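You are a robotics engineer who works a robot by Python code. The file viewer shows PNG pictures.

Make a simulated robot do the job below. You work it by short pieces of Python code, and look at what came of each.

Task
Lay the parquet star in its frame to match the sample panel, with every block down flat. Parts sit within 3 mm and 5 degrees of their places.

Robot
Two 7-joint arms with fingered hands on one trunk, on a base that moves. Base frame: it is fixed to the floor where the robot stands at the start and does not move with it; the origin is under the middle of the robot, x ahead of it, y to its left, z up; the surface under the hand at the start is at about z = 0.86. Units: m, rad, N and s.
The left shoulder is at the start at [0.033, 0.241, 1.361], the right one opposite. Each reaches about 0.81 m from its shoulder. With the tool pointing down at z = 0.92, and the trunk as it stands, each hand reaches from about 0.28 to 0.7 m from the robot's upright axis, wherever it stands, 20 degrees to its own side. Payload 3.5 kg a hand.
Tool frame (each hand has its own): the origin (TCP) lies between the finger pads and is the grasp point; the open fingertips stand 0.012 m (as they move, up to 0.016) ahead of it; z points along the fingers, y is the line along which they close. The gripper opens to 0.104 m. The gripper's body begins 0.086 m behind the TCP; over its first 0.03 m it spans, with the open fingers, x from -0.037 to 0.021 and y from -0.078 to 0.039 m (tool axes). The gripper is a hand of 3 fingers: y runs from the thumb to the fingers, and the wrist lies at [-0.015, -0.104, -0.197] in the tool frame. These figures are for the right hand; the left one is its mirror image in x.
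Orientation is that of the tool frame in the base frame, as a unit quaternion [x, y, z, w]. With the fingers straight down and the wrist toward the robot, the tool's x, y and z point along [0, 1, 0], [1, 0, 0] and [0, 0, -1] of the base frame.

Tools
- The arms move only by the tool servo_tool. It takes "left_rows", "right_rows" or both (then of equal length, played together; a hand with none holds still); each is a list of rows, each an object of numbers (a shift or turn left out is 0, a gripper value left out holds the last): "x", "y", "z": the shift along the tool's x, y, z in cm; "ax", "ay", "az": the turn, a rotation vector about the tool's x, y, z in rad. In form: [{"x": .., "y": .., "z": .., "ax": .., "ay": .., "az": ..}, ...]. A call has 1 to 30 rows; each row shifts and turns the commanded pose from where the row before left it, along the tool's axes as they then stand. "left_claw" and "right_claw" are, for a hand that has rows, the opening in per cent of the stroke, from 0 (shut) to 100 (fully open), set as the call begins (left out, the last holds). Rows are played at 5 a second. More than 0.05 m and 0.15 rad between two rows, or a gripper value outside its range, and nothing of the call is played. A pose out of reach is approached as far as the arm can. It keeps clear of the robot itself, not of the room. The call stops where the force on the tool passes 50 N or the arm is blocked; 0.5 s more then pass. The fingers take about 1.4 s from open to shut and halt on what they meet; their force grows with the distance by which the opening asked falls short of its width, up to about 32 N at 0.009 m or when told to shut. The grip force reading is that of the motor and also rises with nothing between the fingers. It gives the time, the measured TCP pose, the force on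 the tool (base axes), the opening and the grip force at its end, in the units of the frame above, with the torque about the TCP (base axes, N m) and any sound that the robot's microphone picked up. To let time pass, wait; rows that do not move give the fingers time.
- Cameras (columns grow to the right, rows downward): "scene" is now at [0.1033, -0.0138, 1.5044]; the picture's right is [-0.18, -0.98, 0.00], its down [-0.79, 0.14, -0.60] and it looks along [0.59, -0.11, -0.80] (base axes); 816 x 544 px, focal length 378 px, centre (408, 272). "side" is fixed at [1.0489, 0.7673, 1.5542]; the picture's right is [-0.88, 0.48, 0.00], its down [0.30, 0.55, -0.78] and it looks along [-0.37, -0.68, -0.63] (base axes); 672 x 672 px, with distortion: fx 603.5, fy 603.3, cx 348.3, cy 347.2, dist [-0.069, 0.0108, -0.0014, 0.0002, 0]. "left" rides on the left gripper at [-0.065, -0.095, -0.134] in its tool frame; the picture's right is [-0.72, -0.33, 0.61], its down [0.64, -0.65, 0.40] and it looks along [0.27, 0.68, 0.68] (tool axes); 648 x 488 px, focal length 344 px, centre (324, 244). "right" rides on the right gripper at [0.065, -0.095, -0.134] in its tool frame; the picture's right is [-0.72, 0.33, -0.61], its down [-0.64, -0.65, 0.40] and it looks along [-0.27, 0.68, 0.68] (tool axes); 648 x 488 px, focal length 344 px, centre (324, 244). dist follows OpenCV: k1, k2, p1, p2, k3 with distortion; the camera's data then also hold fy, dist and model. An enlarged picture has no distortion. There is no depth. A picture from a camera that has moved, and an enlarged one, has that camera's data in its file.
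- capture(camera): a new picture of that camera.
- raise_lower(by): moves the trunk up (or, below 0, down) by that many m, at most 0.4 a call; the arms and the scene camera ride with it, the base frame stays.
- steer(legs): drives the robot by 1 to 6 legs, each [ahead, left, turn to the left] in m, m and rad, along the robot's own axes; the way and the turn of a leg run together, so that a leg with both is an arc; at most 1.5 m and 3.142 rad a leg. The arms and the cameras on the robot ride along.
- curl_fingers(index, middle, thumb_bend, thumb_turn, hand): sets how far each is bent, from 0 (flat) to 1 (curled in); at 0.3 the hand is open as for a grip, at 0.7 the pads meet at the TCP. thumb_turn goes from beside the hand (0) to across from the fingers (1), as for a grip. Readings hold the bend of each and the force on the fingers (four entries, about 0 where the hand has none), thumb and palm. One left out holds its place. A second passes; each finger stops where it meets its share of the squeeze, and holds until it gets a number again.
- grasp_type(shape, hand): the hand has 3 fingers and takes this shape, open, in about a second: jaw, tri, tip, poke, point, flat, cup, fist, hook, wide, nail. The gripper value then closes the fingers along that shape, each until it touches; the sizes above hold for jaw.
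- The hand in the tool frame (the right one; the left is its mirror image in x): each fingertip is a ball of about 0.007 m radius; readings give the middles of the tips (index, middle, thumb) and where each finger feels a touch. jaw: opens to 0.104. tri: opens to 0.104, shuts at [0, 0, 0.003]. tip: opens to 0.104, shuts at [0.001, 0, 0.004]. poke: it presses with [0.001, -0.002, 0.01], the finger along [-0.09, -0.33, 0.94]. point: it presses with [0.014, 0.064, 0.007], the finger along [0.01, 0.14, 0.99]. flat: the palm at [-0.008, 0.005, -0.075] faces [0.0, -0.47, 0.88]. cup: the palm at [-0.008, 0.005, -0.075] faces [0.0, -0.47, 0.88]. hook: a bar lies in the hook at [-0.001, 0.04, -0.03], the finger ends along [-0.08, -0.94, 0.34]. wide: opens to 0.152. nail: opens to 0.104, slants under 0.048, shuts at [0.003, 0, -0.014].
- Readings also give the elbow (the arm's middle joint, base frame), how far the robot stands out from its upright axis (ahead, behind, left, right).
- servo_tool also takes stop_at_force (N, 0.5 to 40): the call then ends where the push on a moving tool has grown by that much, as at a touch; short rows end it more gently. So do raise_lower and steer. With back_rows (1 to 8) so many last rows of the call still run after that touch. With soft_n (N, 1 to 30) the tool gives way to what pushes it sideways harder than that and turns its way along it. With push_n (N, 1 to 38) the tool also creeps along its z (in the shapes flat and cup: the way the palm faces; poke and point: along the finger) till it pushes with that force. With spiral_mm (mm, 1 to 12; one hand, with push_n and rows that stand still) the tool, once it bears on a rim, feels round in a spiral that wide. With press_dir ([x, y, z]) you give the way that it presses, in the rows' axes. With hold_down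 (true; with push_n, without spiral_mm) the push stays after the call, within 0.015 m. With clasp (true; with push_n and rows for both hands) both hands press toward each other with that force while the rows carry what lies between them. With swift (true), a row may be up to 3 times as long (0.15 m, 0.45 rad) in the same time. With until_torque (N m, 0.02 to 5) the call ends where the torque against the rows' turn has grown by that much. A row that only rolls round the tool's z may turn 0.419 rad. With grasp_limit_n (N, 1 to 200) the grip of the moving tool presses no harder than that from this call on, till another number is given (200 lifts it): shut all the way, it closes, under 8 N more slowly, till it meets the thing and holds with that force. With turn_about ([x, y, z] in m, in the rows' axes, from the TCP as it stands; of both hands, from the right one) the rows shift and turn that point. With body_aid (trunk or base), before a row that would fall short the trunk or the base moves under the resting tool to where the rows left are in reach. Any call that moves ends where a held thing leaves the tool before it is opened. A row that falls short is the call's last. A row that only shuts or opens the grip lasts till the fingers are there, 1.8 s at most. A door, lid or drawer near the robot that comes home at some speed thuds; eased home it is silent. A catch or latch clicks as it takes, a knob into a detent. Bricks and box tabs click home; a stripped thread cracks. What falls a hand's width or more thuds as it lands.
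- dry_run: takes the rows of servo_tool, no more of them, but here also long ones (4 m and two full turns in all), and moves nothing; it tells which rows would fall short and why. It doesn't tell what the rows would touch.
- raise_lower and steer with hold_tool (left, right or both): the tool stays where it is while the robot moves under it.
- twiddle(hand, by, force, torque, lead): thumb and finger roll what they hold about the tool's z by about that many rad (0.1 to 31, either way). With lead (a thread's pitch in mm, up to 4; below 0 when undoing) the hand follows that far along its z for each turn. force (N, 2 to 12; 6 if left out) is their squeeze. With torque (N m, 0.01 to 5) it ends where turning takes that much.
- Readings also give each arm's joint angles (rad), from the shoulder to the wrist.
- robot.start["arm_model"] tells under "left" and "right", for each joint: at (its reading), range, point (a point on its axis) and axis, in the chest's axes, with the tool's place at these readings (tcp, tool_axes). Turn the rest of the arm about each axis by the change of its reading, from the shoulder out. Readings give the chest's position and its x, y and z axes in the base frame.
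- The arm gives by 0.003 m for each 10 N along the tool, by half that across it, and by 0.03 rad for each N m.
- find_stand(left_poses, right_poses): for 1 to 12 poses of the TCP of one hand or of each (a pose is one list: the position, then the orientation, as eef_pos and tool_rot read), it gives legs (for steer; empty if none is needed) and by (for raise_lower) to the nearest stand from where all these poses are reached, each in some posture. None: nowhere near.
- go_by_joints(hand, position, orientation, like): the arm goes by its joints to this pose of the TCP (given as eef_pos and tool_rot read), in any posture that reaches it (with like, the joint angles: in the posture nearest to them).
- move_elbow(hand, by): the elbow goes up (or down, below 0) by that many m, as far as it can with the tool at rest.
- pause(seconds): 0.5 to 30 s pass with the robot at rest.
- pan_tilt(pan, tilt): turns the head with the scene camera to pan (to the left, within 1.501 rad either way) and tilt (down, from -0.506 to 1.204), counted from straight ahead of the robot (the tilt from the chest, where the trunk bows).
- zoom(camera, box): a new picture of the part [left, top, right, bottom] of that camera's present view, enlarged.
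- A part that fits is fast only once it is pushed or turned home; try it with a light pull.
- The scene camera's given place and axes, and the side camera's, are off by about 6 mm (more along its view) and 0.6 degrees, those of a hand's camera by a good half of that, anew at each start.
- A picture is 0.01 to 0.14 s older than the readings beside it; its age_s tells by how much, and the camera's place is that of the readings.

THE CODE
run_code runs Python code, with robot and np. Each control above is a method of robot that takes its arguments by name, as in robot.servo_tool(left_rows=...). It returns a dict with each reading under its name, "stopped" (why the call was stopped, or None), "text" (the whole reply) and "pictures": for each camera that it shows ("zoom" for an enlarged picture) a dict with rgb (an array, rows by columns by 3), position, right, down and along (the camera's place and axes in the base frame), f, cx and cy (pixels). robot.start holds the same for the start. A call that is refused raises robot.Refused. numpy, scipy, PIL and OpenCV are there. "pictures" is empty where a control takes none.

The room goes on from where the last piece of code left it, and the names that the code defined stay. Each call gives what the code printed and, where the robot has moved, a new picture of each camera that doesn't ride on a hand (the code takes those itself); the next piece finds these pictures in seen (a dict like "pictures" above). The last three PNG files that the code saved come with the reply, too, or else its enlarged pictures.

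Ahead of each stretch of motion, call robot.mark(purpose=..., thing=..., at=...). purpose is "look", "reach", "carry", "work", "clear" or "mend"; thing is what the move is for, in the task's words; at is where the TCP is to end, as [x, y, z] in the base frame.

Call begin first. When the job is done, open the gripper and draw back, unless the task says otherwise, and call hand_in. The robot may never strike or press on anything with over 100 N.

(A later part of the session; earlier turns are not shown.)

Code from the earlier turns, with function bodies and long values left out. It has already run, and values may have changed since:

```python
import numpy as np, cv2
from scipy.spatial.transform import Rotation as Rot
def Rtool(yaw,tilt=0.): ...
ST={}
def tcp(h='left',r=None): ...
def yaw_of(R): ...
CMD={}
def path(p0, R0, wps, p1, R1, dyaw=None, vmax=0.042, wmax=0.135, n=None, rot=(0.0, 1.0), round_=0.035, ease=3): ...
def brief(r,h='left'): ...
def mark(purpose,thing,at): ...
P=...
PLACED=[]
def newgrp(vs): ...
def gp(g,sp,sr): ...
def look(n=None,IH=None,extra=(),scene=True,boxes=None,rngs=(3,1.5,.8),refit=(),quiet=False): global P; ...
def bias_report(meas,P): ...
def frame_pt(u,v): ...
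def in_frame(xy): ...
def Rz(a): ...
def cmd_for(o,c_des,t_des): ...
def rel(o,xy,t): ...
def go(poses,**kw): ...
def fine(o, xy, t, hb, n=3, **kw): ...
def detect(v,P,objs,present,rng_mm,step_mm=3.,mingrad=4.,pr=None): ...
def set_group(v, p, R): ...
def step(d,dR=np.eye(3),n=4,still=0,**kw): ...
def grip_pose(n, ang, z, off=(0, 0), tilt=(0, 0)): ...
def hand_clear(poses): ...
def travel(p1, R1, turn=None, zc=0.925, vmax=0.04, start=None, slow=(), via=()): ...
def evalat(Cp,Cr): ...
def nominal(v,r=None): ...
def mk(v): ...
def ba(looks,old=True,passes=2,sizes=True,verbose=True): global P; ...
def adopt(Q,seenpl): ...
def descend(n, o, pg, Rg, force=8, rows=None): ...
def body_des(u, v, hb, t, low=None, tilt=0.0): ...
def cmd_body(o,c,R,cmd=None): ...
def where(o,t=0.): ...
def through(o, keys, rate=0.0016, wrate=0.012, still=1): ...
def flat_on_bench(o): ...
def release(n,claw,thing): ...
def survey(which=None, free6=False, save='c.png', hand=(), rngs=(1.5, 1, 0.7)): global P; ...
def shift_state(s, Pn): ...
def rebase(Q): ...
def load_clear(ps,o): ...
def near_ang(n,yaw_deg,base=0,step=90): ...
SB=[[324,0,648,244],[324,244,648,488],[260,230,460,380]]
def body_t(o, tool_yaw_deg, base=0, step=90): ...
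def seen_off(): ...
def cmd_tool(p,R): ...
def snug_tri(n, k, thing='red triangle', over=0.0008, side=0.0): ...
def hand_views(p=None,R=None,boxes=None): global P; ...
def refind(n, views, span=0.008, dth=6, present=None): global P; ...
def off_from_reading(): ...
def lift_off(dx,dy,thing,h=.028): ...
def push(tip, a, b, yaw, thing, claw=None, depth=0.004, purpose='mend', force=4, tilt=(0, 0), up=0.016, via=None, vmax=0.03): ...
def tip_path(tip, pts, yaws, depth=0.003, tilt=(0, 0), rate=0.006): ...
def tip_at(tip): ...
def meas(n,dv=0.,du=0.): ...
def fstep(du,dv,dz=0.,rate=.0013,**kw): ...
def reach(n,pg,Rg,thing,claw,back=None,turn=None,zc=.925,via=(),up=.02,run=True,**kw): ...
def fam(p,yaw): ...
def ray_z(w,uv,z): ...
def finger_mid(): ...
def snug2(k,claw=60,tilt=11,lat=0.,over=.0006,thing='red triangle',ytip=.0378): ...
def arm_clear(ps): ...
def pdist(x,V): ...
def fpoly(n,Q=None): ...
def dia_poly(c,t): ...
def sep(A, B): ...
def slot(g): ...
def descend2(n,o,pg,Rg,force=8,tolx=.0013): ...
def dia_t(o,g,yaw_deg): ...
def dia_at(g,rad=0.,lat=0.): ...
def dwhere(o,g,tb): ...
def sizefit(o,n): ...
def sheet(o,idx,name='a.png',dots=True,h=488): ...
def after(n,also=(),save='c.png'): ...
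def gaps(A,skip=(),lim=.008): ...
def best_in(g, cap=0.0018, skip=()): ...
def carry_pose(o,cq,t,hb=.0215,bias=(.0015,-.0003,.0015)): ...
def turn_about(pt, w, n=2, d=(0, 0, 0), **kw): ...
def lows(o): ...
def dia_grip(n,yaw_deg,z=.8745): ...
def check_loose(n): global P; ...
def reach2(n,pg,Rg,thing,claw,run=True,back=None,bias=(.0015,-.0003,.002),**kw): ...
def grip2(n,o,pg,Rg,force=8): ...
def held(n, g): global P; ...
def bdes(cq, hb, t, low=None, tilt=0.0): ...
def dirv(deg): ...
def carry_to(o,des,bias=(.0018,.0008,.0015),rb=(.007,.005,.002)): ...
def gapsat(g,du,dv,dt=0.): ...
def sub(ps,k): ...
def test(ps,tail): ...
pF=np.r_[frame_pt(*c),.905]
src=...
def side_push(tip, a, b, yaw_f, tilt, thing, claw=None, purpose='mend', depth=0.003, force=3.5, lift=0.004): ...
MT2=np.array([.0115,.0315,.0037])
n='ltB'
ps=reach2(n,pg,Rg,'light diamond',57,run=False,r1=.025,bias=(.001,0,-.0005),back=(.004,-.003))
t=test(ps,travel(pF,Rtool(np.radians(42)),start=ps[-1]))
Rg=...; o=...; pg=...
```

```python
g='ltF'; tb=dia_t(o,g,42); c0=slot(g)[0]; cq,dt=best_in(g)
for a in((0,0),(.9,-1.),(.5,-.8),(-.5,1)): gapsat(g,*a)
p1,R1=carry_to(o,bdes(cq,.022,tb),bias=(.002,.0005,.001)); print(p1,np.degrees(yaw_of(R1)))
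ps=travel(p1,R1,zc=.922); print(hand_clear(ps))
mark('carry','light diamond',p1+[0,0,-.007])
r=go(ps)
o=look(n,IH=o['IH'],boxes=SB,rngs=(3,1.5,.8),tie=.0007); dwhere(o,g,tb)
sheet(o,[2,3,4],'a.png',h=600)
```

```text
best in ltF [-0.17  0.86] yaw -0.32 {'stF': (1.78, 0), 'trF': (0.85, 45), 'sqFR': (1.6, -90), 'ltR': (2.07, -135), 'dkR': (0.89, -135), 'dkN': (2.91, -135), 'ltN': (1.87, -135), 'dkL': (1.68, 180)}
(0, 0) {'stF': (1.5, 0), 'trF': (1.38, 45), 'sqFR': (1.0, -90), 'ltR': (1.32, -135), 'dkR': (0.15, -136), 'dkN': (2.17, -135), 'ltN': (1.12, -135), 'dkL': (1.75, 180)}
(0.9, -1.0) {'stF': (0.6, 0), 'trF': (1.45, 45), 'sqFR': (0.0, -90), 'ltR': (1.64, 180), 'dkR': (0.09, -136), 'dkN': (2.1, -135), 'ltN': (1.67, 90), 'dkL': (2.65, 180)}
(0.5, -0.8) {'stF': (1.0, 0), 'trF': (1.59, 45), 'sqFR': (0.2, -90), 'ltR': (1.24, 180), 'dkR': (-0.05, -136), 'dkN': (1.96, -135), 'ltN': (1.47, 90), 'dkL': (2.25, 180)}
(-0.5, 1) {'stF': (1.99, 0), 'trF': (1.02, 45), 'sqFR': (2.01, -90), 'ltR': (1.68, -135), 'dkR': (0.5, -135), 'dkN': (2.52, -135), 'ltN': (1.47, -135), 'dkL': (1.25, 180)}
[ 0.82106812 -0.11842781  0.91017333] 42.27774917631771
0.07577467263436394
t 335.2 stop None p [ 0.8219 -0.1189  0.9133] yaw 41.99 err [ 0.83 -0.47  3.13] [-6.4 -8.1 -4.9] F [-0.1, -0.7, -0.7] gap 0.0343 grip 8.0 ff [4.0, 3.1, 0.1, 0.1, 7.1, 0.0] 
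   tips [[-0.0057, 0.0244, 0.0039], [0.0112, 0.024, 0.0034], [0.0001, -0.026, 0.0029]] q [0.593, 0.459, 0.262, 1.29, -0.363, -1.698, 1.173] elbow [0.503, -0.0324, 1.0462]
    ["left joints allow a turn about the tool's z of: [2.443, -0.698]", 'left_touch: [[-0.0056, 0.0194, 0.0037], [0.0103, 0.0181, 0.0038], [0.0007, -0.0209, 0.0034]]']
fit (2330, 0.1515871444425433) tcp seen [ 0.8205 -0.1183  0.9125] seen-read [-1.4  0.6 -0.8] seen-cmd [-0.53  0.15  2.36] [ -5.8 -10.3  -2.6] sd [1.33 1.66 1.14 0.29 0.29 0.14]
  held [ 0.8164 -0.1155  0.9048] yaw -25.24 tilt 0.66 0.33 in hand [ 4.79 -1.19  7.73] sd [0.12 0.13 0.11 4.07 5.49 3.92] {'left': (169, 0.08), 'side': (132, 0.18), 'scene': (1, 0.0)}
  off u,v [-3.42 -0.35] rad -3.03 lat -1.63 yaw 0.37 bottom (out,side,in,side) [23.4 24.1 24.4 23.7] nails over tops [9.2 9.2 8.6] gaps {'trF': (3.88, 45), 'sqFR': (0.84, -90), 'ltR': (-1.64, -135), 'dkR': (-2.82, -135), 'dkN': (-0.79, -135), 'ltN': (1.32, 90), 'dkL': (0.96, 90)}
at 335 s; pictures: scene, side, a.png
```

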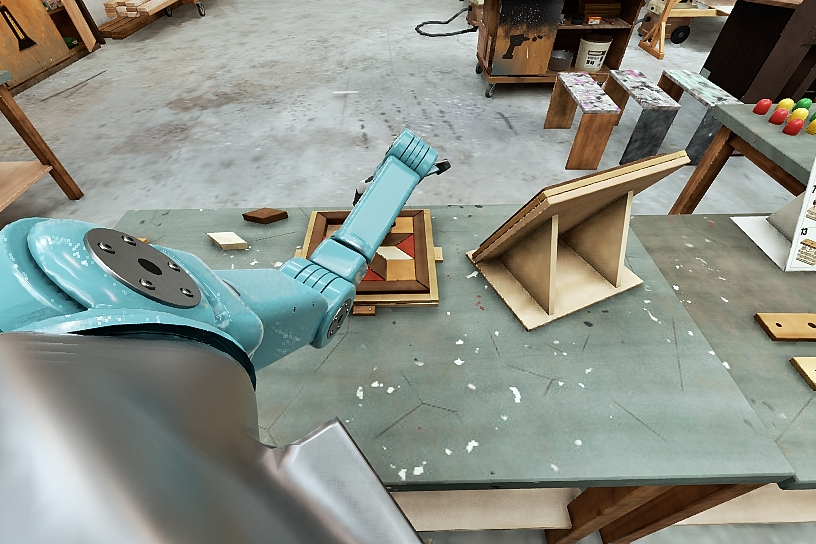

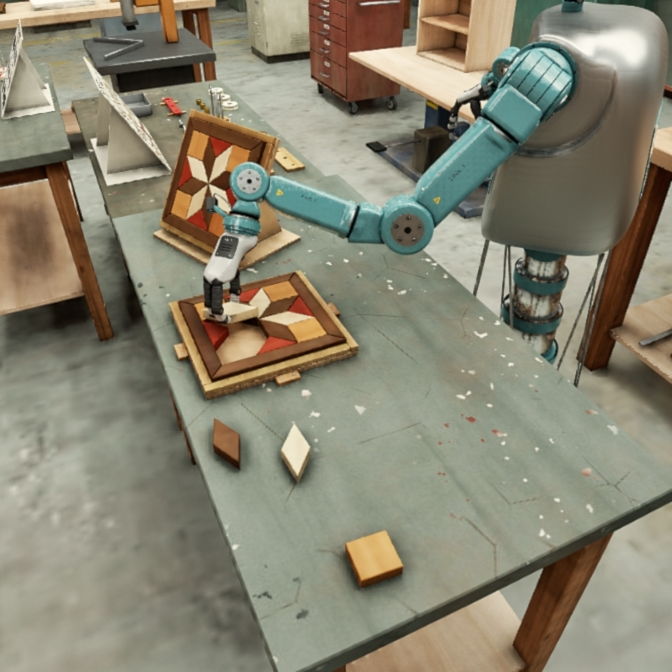

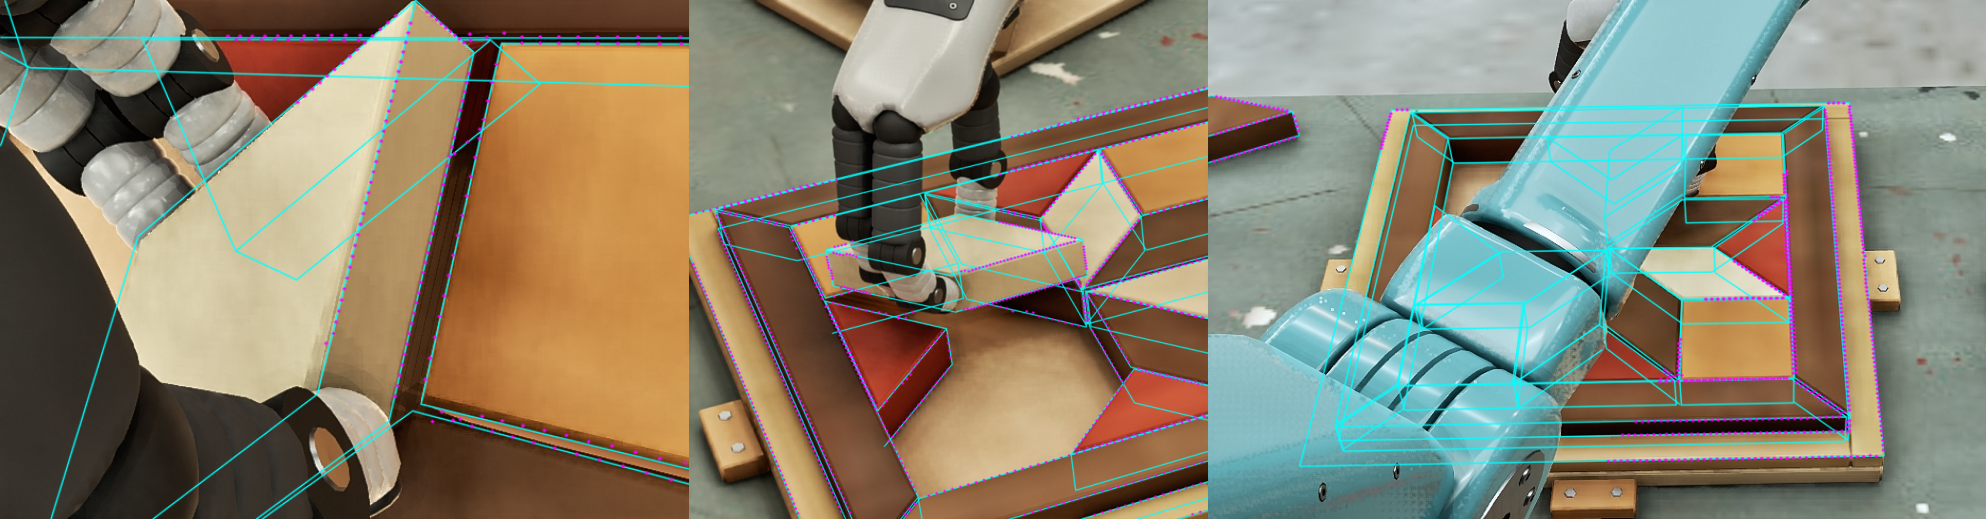

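```python
keys=[bdes(cq,.0198,tb+dt,45,1.5)]
ps=through(o,keys,rate=.0012,wrate=.015); print(len(ps))
r=go(ps,stop_at_force=4)
o=look(n,prev=o,boxes=SB,tie=.0003); dwhere(o,g,tb)
sheet(o,[2,3],'b.png',h=600)
```

```text
6
t 336.6 stop None p [ 0.8257 -0.1161  0.9092] yaw 41.47 err [1.12 0.86 3.12] [ -9.1 -14.3  -1.5] F [0.2, -0.2, 0.3] gap 0.0343 grip 7.9 ff [4.1, 3.0, 0.0, 0.1, 7.1, 0.1] 
   tips [[-0.0057, 0.0244, 0.0039], [0.0112, 0.024, 0.0034], [0.0001, -0.026, 0.0029]] q [0.595, 0.468, 0.286, 1.271, -0.332, -1.669, 1.161] elbow [0.5038, -0.029, 1.0436]
    ["left joints allow a turn about the tool's z of: [2.269, -0.698]", 'left_touch: [[-0.0056, 0.0202, 0.0035], [0.0114, 0.0185, 0.0043], [0.0001, -0.0214, 0.0028]]']
fit (2389, 0.14053491432046195) tcp seen [ 0.8255 -0.1167  0.9087] seen-read [-0.2 -0.6 -0.5] seen-cmd [0.9  0.24 2.61] [ -8.6 -15.1   0.3] sd [1.35 1.66 1.16 0.29 0.28 0.13]
  held [ 0.8213 -0.1141  0.9007] yaw -25.63 tilt -1.24 0.86 in hand [ 4.82 -1.16  7.9 ] sd [0.12 0.12 0.11 3.7  4.97 3.88] {'left': (172, 0.07), 'side': (128, 0.15), 'scene': (1, 0.0)}
  off u,v [1.33 0.99] rad 0.84 lat 1.43 yaw -0.02 bottom (out,side,in,side) [19.6 19.3 20.1 20.4] nails over tops [4.8 4.5 5.5] gaps {'stF': (0.18, 0), 'trF': (-0.26, 45), 'sqFR': (1.98, -90), 'ltR': (2.98, -135), 'dkR': (1.81, -136), 'dkN': (3.83, -135), 'ltN': (2.78, -135), 'dkL': (3.08, 180)}
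at 337 s; pictures: scene, side, b.png
```

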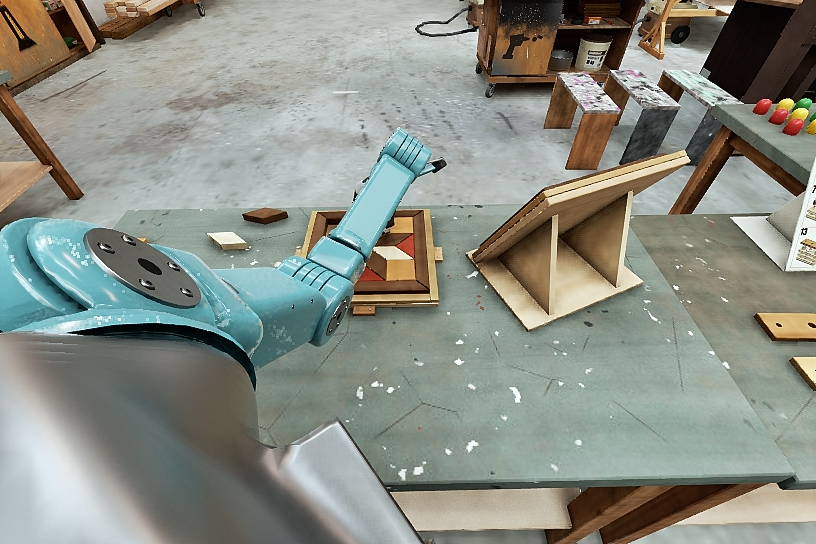

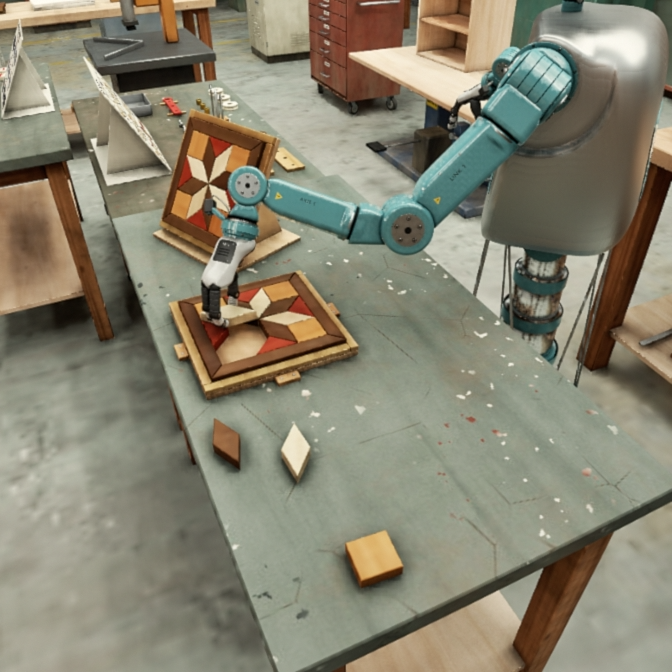

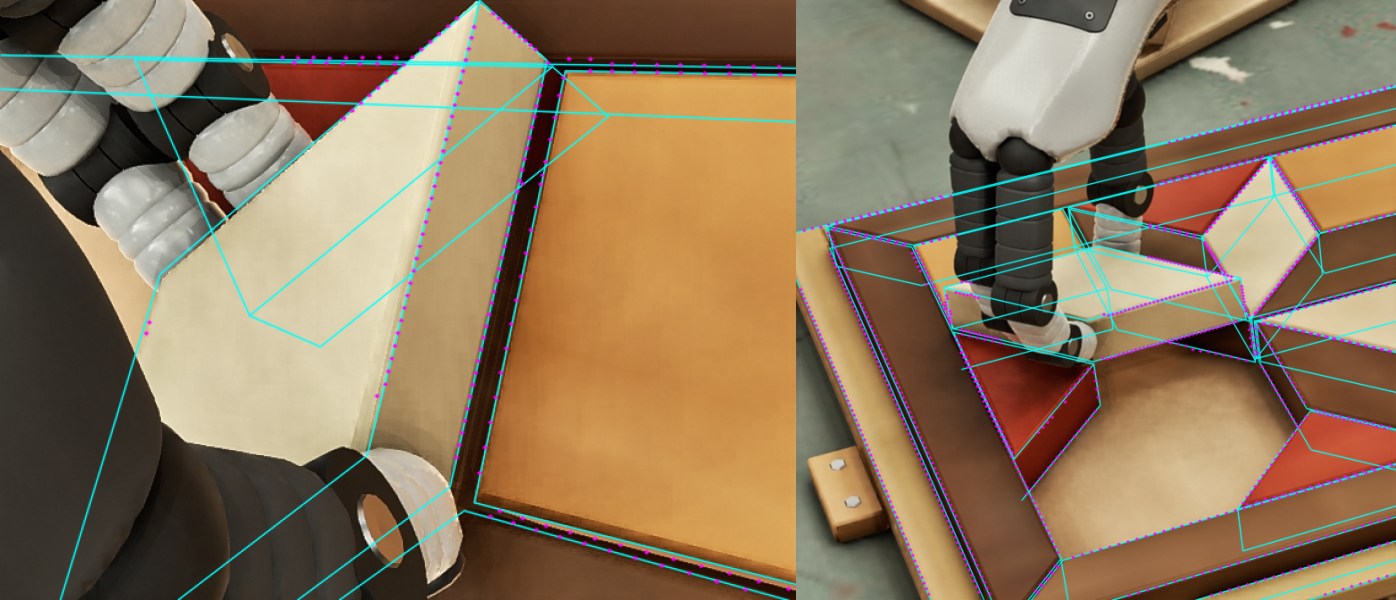

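```python
import inspect
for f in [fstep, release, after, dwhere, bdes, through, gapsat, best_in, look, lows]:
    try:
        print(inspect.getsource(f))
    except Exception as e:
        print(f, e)
print(n,g,c0,cq,dt)
print(tcp())
```

```text
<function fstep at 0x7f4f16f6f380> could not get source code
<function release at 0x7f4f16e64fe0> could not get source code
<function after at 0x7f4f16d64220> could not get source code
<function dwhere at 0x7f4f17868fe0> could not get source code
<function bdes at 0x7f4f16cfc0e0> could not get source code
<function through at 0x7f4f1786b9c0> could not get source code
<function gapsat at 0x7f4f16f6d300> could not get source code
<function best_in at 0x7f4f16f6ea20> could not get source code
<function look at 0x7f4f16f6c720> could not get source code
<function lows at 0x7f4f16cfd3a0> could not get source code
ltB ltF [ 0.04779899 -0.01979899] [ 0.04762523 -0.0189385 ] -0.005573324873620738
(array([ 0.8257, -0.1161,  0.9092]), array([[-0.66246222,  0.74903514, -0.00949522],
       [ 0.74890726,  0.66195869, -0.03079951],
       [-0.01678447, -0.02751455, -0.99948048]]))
at 337 s; pictures: none, as the robot has not moved
```

```python
import glob,re,os
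print(os.getcwd())
files=sorted(glob.glob('/workdir/runs/start0/lib*.py'),key=lambda s:int(re.findall(r'lib(\d+)',s)[-1]))
SRC={}
import ast
for fn in files:
    t=open(fn).read()
    try:
        tr=ast.parse(t)
    except Exception as e:
        print(fn,e);continue
    for nd in tr.body:
        if isinstance(nd,ast.FunctionDef):
            SRC[nd.name]=(os.path.basename(fn),ast.get_source_segment(t,nd))
print(len(SRC)); print(', '.join(SRC))
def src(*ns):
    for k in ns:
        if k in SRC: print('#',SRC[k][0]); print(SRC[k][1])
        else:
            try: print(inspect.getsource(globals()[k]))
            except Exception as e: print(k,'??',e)
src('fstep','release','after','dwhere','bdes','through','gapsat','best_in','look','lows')
```

```text
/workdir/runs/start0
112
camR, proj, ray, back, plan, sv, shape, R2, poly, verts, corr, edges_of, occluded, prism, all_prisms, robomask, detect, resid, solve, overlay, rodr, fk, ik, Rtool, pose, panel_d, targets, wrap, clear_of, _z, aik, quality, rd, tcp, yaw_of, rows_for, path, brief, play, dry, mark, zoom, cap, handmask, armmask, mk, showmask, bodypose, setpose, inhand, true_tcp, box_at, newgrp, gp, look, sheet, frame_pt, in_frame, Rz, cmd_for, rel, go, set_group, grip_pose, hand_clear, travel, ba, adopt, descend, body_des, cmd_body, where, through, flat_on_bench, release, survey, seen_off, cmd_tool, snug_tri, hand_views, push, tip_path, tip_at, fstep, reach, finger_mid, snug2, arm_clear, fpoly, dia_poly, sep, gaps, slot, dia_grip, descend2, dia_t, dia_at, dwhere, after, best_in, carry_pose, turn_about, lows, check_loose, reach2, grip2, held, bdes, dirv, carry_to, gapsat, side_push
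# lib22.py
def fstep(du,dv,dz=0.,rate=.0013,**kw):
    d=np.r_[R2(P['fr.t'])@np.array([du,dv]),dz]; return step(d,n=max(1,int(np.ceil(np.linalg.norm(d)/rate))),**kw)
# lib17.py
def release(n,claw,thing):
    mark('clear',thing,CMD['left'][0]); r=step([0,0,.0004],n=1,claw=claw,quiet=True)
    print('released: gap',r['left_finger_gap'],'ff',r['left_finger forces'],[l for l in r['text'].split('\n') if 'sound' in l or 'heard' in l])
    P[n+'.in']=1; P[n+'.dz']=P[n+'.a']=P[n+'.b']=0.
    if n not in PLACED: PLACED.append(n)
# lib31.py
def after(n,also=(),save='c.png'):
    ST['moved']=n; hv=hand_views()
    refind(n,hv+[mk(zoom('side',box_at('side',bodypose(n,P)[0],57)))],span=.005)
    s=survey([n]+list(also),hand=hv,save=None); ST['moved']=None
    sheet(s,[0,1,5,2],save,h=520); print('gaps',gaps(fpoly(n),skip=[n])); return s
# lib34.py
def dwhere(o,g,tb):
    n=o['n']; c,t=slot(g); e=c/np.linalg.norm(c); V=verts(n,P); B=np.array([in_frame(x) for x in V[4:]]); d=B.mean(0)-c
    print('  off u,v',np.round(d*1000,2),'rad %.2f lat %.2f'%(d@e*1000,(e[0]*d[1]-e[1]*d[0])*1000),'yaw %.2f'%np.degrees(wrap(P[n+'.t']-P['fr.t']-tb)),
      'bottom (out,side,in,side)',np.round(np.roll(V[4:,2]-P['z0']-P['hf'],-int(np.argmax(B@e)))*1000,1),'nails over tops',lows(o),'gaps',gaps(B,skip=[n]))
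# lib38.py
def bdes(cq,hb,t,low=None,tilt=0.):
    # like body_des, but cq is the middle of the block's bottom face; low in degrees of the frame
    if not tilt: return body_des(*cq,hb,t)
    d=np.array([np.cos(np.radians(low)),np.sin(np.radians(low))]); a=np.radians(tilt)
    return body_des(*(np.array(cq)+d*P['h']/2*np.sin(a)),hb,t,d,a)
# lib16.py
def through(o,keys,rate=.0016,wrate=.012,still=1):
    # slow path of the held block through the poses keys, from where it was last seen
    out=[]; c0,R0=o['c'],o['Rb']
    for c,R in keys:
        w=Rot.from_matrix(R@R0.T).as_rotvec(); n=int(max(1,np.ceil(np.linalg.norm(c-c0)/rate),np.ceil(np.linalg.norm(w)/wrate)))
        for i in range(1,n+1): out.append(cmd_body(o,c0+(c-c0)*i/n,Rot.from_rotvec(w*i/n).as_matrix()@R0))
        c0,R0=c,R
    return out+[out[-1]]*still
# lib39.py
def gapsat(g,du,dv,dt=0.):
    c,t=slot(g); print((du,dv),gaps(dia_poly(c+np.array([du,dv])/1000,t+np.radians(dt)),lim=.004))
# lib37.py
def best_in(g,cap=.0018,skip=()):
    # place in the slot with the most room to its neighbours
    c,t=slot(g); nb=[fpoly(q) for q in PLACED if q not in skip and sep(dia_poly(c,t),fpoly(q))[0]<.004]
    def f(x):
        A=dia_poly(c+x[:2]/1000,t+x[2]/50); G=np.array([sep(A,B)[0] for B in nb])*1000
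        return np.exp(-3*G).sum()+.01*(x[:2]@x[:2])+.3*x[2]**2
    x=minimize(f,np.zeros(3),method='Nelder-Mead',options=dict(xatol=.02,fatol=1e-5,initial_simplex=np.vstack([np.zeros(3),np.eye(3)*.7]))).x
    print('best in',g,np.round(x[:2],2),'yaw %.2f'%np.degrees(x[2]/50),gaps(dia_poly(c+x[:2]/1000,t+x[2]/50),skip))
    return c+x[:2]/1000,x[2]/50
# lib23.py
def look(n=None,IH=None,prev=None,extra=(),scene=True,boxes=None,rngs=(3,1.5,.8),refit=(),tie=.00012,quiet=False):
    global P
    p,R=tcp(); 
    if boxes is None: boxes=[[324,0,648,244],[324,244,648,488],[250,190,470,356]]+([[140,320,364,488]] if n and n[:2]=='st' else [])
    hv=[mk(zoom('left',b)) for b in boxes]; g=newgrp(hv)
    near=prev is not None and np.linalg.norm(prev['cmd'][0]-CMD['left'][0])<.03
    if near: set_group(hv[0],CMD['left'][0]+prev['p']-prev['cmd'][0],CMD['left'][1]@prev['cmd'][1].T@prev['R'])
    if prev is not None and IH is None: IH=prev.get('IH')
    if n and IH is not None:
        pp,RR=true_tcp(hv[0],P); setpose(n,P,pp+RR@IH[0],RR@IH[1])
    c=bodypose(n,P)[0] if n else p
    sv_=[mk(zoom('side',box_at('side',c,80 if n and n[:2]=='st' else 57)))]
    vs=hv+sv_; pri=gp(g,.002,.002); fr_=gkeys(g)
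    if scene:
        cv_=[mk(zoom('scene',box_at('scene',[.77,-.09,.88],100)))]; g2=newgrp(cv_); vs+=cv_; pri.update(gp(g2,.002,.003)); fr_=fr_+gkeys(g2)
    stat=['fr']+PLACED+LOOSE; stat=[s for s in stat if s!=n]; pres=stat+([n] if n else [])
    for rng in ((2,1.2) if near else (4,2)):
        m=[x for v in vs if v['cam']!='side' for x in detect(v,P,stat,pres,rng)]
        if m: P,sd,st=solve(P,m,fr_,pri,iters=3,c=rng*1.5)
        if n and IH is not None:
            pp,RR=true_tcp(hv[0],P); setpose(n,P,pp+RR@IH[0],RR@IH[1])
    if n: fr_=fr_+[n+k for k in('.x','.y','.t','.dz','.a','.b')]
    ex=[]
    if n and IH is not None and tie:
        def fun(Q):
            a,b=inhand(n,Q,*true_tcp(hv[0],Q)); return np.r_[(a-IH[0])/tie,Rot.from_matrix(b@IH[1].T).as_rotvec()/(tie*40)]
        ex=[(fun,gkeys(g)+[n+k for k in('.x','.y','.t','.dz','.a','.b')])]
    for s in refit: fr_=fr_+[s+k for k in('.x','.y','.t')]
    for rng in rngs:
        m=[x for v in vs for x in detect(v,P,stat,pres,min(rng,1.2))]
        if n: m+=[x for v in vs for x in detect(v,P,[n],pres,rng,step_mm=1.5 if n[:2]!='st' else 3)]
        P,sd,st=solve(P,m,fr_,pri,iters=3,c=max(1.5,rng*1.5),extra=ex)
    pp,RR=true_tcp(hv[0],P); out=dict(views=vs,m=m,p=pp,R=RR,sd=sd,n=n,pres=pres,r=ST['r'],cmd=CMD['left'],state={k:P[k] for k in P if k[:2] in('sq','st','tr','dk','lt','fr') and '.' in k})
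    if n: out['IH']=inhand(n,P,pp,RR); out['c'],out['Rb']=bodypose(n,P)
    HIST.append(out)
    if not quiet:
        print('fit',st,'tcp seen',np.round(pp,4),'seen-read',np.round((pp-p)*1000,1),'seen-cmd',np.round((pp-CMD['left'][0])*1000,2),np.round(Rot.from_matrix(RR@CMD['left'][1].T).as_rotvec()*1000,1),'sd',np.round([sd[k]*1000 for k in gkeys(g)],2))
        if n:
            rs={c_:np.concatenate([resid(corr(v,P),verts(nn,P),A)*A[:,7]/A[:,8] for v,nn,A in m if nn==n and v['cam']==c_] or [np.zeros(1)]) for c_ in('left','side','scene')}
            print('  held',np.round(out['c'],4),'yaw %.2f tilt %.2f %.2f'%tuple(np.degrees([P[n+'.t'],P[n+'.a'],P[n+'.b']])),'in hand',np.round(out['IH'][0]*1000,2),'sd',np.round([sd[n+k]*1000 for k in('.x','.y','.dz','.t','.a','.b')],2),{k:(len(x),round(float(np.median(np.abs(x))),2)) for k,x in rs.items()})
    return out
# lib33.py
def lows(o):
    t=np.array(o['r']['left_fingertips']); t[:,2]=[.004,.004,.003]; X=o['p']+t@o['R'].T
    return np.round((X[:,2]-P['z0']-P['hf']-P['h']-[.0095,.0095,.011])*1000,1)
at 337 s; pictures: none, as the robot has not moved
```

```python
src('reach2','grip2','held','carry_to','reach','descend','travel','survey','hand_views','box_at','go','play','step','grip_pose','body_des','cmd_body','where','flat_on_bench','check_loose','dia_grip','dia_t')
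for du,dv in [(.6,.2),(.4,.4),(.3,.3),(.6,-.3),(.9,-.9),(1.2,-1.0),(.5,-.6)]:
    gapsat('ltF',du,dv)
```

```text
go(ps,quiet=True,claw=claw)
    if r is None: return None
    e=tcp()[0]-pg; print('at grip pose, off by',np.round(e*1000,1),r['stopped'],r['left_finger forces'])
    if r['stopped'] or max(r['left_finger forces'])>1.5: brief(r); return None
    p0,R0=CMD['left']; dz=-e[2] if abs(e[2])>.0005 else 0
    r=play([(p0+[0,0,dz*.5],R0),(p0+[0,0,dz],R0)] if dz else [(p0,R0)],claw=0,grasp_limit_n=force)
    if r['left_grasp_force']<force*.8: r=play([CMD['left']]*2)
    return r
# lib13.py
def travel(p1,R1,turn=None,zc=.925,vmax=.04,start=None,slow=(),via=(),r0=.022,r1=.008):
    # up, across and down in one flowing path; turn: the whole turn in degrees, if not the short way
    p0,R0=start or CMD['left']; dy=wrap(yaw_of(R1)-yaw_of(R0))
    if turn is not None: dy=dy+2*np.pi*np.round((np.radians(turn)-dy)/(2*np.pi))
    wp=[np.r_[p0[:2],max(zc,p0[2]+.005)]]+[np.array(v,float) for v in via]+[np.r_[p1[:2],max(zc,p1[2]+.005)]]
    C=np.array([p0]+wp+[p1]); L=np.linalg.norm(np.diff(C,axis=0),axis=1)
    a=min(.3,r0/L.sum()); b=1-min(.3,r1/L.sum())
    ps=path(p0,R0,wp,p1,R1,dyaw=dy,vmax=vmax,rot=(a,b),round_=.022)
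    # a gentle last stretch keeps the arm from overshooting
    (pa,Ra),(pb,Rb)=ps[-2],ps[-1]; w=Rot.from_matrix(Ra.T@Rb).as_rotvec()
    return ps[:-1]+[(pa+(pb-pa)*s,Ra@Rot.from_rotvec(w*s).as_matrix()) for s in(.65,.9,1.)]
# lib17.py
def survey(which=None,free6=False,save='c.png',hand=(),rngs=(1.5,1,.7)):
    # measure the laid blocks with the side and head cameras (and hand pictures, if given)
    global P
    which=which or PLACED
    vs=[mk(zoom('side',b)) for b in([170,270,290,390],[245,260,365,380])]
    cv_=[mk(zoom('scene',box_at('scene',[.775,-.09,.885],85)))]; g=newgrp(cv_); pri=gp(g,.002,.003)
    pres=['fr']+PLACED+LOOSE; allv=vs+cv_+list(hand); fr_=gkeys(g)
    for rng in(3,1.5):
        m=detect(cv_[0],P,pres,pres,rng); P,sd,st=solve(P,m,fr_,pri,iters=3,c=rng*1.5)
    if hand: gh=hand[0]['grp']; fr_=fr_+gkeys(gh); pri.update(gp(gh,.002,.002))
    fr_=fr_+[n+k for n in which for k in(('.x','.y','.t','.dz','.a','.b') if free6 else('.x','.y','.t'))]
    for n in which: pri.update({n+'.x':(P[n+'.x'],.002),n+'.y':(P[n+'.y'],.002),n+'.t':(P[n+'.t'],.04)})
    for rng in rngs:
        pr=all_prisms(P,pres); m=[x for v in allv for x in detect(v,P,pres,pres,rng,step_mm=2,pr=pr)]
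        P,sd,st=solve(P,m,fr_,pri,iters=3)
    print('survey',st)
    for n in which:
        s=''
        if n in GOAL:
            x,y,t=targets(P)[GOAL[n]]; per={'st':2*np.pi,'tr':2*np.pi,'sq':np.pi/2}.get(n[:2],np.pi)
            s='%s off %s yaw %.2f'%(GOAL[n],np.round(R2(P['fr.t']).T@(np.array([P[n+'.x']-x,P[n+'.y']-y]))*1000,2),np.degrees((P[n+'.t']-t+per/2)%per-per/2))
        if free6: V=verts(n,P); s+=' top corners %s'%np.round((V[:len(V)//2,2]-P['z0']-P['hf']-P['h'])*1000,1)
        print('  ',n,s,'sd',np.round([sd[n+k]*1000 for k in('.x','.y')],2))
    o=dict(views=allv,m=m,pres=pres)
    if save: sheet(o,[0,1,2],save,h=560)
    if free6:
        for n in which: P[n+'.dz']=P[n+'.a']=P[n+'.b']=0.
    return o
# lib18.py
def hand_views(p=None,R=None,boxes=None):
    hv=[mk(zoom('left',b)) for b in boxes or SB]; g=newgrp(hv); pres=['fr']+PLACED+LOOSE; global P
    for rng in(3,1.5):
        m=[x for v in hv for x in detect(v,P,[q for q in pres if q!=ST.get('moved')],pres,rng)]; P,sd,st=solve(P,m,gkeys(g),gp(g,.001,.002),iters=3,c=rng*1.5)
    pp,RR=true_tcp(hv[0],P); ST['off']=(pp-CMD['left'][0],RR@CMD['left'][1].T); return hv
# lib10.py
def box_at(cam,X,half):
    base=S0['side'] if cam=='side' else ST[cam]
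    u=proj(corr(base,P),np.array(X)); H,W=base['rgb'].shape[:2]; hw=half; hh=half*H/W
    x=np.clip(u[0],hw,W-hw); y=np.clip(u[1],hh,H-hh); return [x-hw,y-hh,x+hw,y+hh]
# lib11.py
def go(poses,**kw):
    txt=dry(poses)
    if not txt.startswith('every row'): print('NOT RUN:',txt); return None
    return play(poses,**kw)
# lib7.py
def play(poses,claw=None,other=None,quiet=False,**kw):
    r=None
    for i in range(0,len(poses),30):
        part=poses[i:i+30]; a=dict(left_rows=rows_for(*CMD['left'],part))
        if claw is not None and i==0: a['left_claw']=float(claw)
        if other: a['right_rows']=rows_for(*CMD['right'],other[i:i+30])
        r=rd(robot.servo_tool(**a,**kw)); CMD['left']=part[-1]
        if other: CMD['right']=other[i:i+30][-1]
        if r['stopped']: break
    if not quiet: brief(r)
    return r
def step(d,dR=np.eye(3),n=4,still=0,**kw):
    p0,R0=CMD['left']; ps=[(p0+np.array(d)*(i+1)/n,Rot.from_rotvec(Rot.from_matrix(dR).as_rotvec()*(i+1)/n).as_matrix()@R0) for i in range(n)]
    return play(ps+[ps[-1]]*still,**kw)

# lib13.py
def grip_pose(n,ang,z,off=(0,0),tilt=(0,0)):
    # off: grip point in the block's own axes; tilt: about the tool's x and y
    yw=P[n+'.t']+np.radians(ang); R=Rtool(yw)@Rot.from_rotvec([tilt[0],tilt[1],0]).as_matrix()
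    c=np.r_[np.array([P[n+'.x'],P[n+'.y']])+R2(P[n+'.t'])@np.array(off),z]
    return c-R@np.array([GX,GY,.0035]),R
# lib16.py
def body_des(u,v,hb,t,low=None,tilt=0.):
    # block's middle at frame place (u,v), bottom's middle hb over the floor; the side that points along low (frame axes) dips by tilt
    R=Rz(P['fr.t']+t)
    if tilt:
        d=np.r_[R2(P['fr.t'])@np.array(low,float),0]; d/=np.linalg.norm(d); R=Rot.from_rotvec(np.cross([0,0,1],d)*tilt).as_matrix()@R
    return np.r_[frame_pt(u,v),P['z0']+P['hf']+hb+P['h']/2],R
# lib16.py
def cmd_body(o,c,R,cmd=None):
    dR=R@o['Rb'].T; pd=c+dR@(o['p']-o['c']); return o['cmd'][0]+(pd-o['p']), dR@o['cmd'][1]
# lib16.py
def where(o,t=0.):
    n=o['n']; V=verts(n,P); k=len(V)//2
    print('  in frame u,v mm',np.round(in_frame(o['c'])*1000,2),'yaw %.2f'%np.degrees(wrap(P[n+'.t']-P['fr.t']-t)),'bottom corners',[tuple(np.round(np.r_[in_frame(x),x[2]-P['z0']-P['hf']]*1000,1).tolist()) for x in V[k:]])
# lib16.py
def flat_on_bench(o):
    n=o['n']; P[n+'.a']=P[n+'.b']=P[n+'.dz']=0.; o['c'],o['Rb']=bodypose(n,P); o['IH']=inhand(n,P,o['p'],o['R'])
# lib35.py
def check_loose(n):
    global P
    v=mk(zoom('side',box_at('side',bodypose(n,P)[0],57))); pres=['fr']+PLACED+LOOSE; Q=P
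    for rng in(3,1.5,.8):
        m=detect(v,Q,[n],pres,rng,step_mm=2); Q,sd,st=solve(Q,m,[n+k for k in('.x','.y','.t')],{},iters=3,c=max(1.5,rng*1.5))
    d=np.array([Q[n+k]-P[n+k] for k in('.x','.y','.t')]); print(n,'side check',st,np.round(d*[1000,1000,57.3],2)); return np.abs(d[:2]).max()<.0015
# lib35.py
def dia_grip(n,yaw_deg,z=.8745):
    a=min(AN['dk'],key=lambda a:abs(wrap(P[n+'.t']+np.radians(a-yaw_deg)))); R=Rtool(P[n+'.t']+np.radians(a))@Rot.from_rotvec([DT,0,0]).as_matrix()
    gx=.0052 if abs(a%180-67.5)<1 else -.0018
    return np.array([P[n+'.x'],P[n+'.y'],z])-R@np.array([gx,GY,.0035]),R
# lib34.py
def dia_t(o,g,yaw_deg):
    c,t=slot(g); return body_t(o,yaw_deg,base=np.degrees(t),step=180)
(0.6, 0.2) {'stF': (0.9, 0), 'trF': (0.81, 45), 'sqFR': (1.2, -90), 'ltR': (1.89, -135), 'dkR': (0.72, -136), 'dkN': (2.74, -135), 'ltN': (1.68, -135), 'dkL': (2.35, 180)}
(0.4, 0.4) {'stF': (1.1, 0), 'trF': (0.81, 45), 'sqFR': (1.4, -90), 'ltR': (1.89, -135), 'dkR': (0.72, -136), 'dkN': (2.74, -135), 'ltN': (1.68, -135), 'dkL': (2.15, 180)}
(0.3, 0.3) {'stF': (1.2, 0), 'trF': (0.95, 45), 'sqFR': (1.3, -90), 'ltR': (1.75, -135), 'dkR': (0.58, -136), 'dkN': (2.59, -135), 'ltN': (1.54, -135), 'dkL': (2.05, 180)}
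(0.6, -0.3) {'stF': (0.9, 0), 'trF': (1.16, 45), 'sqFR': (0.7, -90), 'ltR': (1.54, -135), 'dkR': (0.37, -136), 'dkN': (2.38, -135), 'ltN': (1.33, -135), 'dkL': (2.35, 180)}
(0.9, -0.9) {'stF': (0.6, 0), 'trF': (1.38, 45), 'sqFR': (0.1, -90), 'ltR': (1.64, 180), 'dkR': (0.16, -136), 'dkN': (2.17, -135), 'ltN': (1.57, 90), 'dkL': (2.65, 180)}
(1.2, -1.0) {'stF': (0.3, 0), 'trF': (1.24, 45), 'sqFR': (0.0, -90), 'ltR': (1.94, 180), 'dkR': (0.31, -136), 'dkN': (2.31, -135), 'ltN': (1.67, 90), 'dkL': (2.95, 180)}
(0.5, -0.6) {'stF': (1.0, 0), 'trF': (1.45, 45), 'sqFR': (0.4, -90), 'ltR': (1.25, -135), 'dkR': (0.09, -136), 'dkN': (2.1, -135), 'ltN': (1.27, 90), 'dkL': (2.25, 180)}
at 337 s; pictures: none, as the robot has not moved
```

```python
mark('carry','light diamond',CMD['left'][0]+[-.0007,-.0008,-.004])
q=c0+np.array([.00055,.0001])
keys=[bdes(q,.0192,tb),bdes(q,.0158,tb)]
r=go(through(o,keys,rate=.001,wrate=.02),stop_at_force=4)
o=look(n,prev=o,boxes=SB,tie=.0003); dwhere(o,g,tb)
sheet(o,[0,1,2,3],'c.png',h=480)
```

```text
t 338.2 stop None p [ 0.8269 -0.1179  0.9052] yaw 41.23 err [3.4  0.28 3.16] [-6.3 -8.1 -6.6] F [0.2, 0.3, 0.5] gap 0.0343 grip 8.0 ff [4.2, 3.0, 0.0, 0.0, 7.2, 0.1] 
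   tips [[-0.0057, 0.0244, 0.0039], [0.0112, 0.024, 0.0034], [0.0001, -0.026, 0.0029]] q [0.592, 0.463, 0.269, 1.262, -0.351, -1.658, 1.171] elbow [0.5012, -0.0315, 1.0417]
    ["left joints allow a turn about the tool's z of: [2.443, -0.698]", 'left_touch: [[-0.0055, 0.0189, 0.0041], [0.0105, 0.0179, 0.0041], [0.0003, -0.0204, 0.0028]]']
fit (2285, 0.15446930884404536) tcp seen [ 0.8251 -0.1178  0.905 ] seen-read [-1.8  0.1 -0.2] seen-cmd [1.61 0.39 2.96] [-6.9 -8.9 -5.8] sd [1.36 1.62 1.15 0.27 0.28 0.13]
  held [ 0.8211 -0.1146  0.8969] yaw -26.01 tilt 0.50 0.21 in hand [ 5.07 -0.83  8.08] sd [0.12 0.13 0.12 4.1  5.19 4.06] {'left': (167, 0.19), 'side': (118, 0.14), 'scene': (1, 0.0)}
  off u,v [1.23 0.81] rad 0.83 lat 1.22 yaw -0.39 bottom (out,side,in,side) [15.6 16.1 16.4 15.9] nails over tops [1.5 1.5 1.2] gaps {'stF': (0.4, 0), 'trF': (-0.12, 45), 'sqFR': (1.49, -90), 'ltR': (3.09, -135), 'dkR': (1.92, -136), 'dkN': (3.94, -135), 'ltN': (2.9, -135), 'dkL': (3.12, 180)}
at 338 s; pictures: scene, side, c.png
```

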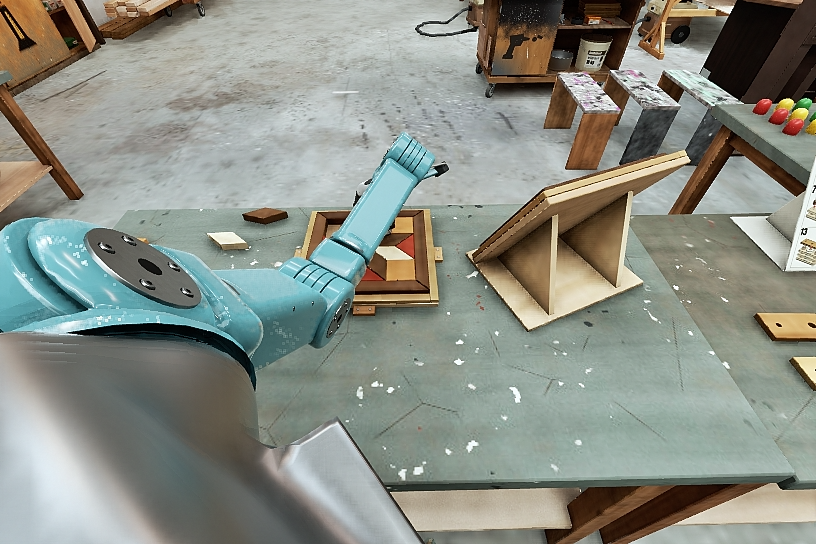

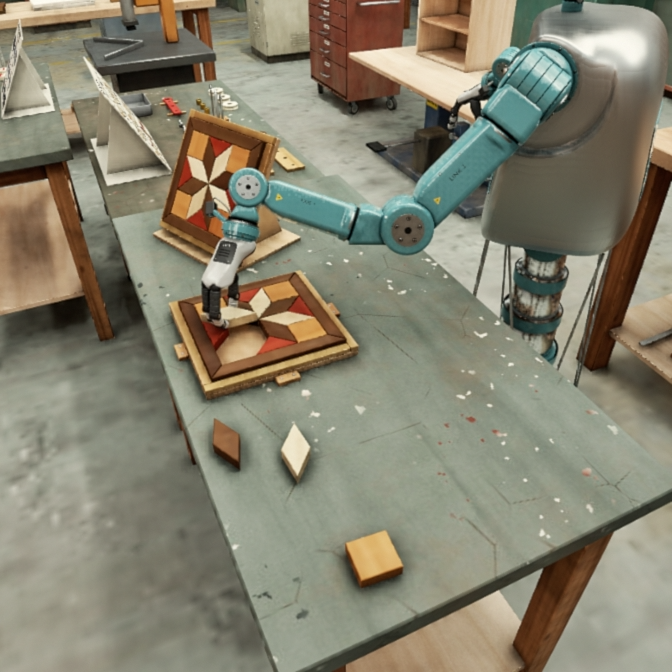

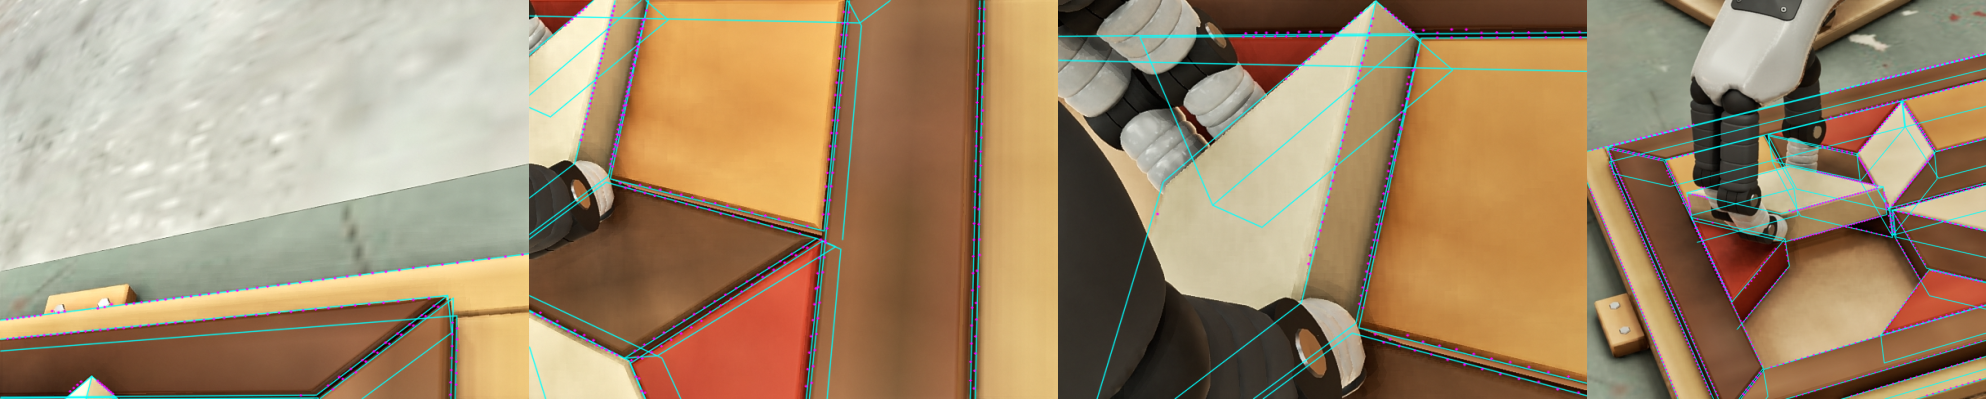

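```python
r=fstep(-.0006,-.0020,0,rate=.001,still=1,stop_at_force=3)
o=look(n,prev=o,boxes=SB,tie=.0003); dwhere(o,g,tb)
```

```text
t 339.2 stop None p [ 0.8235 -0.1201  0.905 ] yaw 41.23 err [0.71 0.04 2.96] [-6.3 -8.1 -6.6] F [0.0, 1.1, 0.1] gap 0.0338 grip 8.9 ff [4.4, 3.5, 0.0, 0.0, 6.7, 0.0] 
   tips [[-0.0057, 0.0244, 0.0039], [0.0112, 0.024, 0.0034], [0.0001, -0.026, 0.0029]] q [0.592, 0.459, 0.267, 1.262, -0.354, -1.66, 1.173] elbow [0.5033, -0.0316, 1.0434]
    ["left joints allow a turn about the tool's z of: [2.443, -0.698]", 'left_touch: [[-0.0065, 0.0189, 0.0041], [0.0103, 0.0176, 0.0042], [-0.0004, -0.0208, 0.0027]]']
fit (2238, 0.14545346923745706) tcp seen [ 0.8239 -0.1189  0.9048] seen-read [ 0.4  1.2 -0.2] seen-cmd [1.14 1.22 2.76] [-6.1 -8.  -5.4] sd [1.33 1.6  1.12 0.27 0.27 0.13]
  held [ 0.82   -0.1157  0.8965] yaw -25.66 tilt 0.24 0.46 in hand [ 5.01 -0.83  8.26] sd [0.13 0.16 0.14 4.8  5.68 4.55] {'left': (103, 0.07), 'side': (113, 0.14), 'scene': (1, 0.0)}
  off u,v [ 0.11 -0.47] rad 0.28 lat -0.39 yaw -0.04 bottom (out,side,in,side) [15.2 15.6 16.1 15.6] nails over tops [1.3 1.3 1. ] gaps {'stF': (1.4, 0), 'trF': (1.62, 45), 'sqFR': (0.51, -90), 'ltR': (1.11, -135), 'dkR': (-0.06, -136), 'dkN': (1.96, -135), 'ltN': (1.1, 90), 'dkL': (1.88, 180)}
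at 339 s; pictures: scene, side, 1385_zoom.png, 1386_zoom.png, 1387_zoom.png
```

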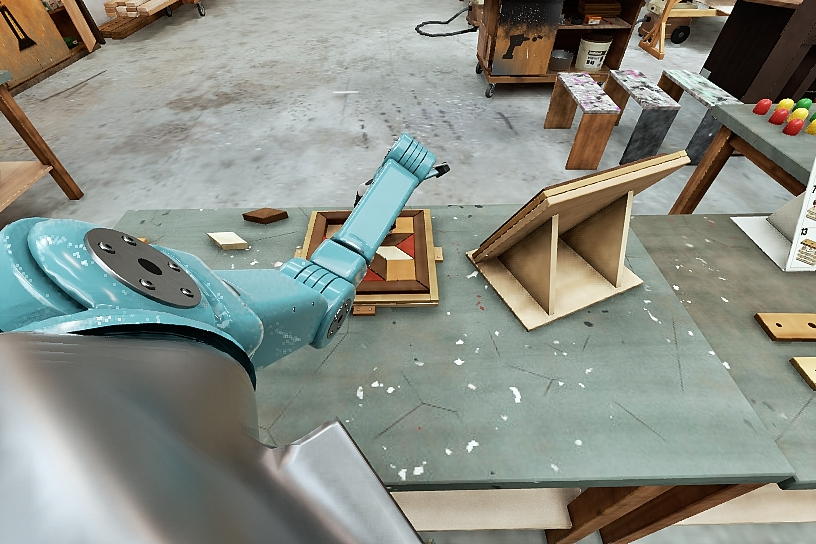

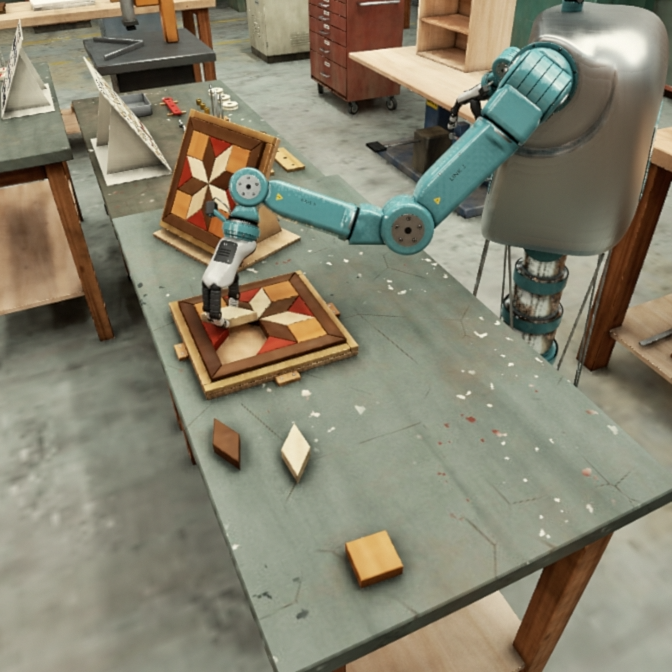

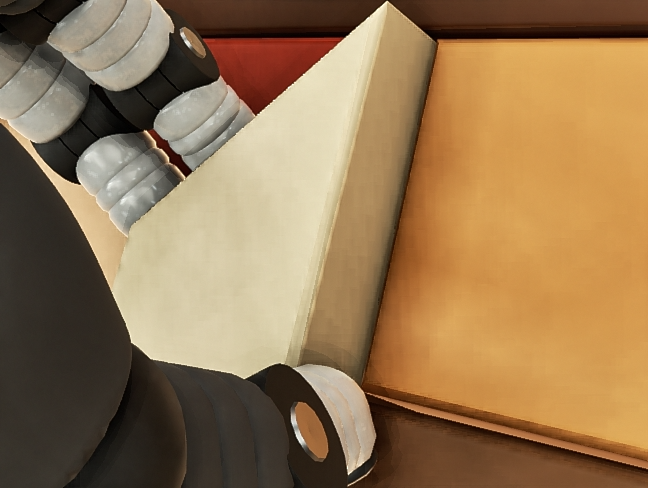

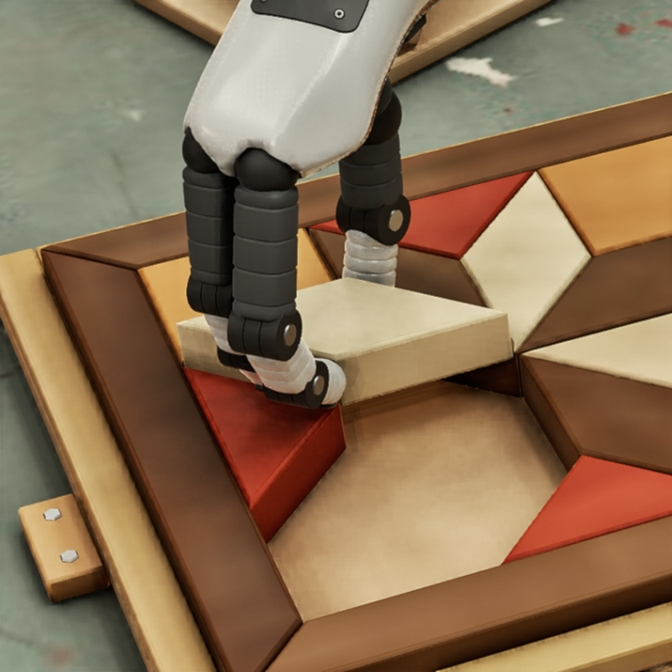

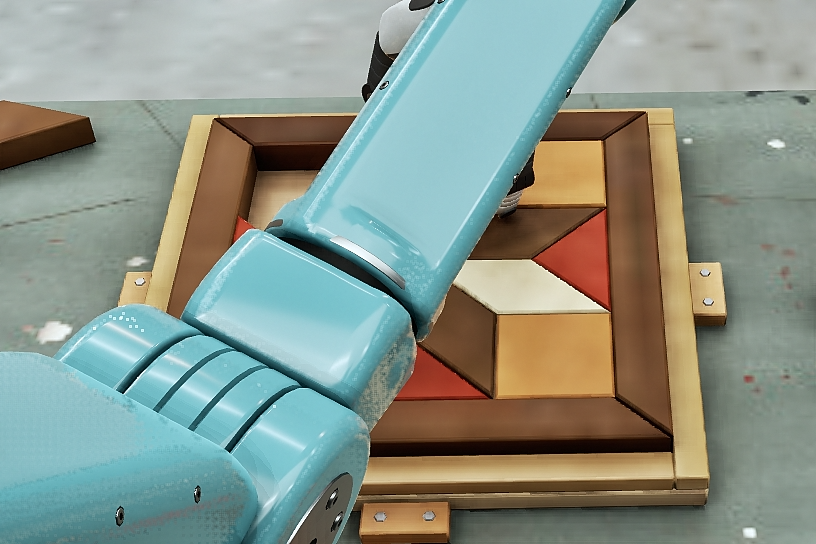

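```python
release(n,47,'light diamond')
s=after(n,['trF','dkR','sqFR'])
```

```text
released: gap 0.0475 ff [0.0, 0.0, 0.0, 0.0, 0.0, 0.0] []
refound ltB 187 [ 47.93 -19.68] -22.49
Traceback (most recent call last):
  File "code176", line 2, in <module>
    s=after(n,['trF','dkR','sqFR'])
KeyError: 'trF.x'
at 340 s; pictures: scene, side, 1394_zoom.png, 1395_zoom.png, 1396_zoom.png
```

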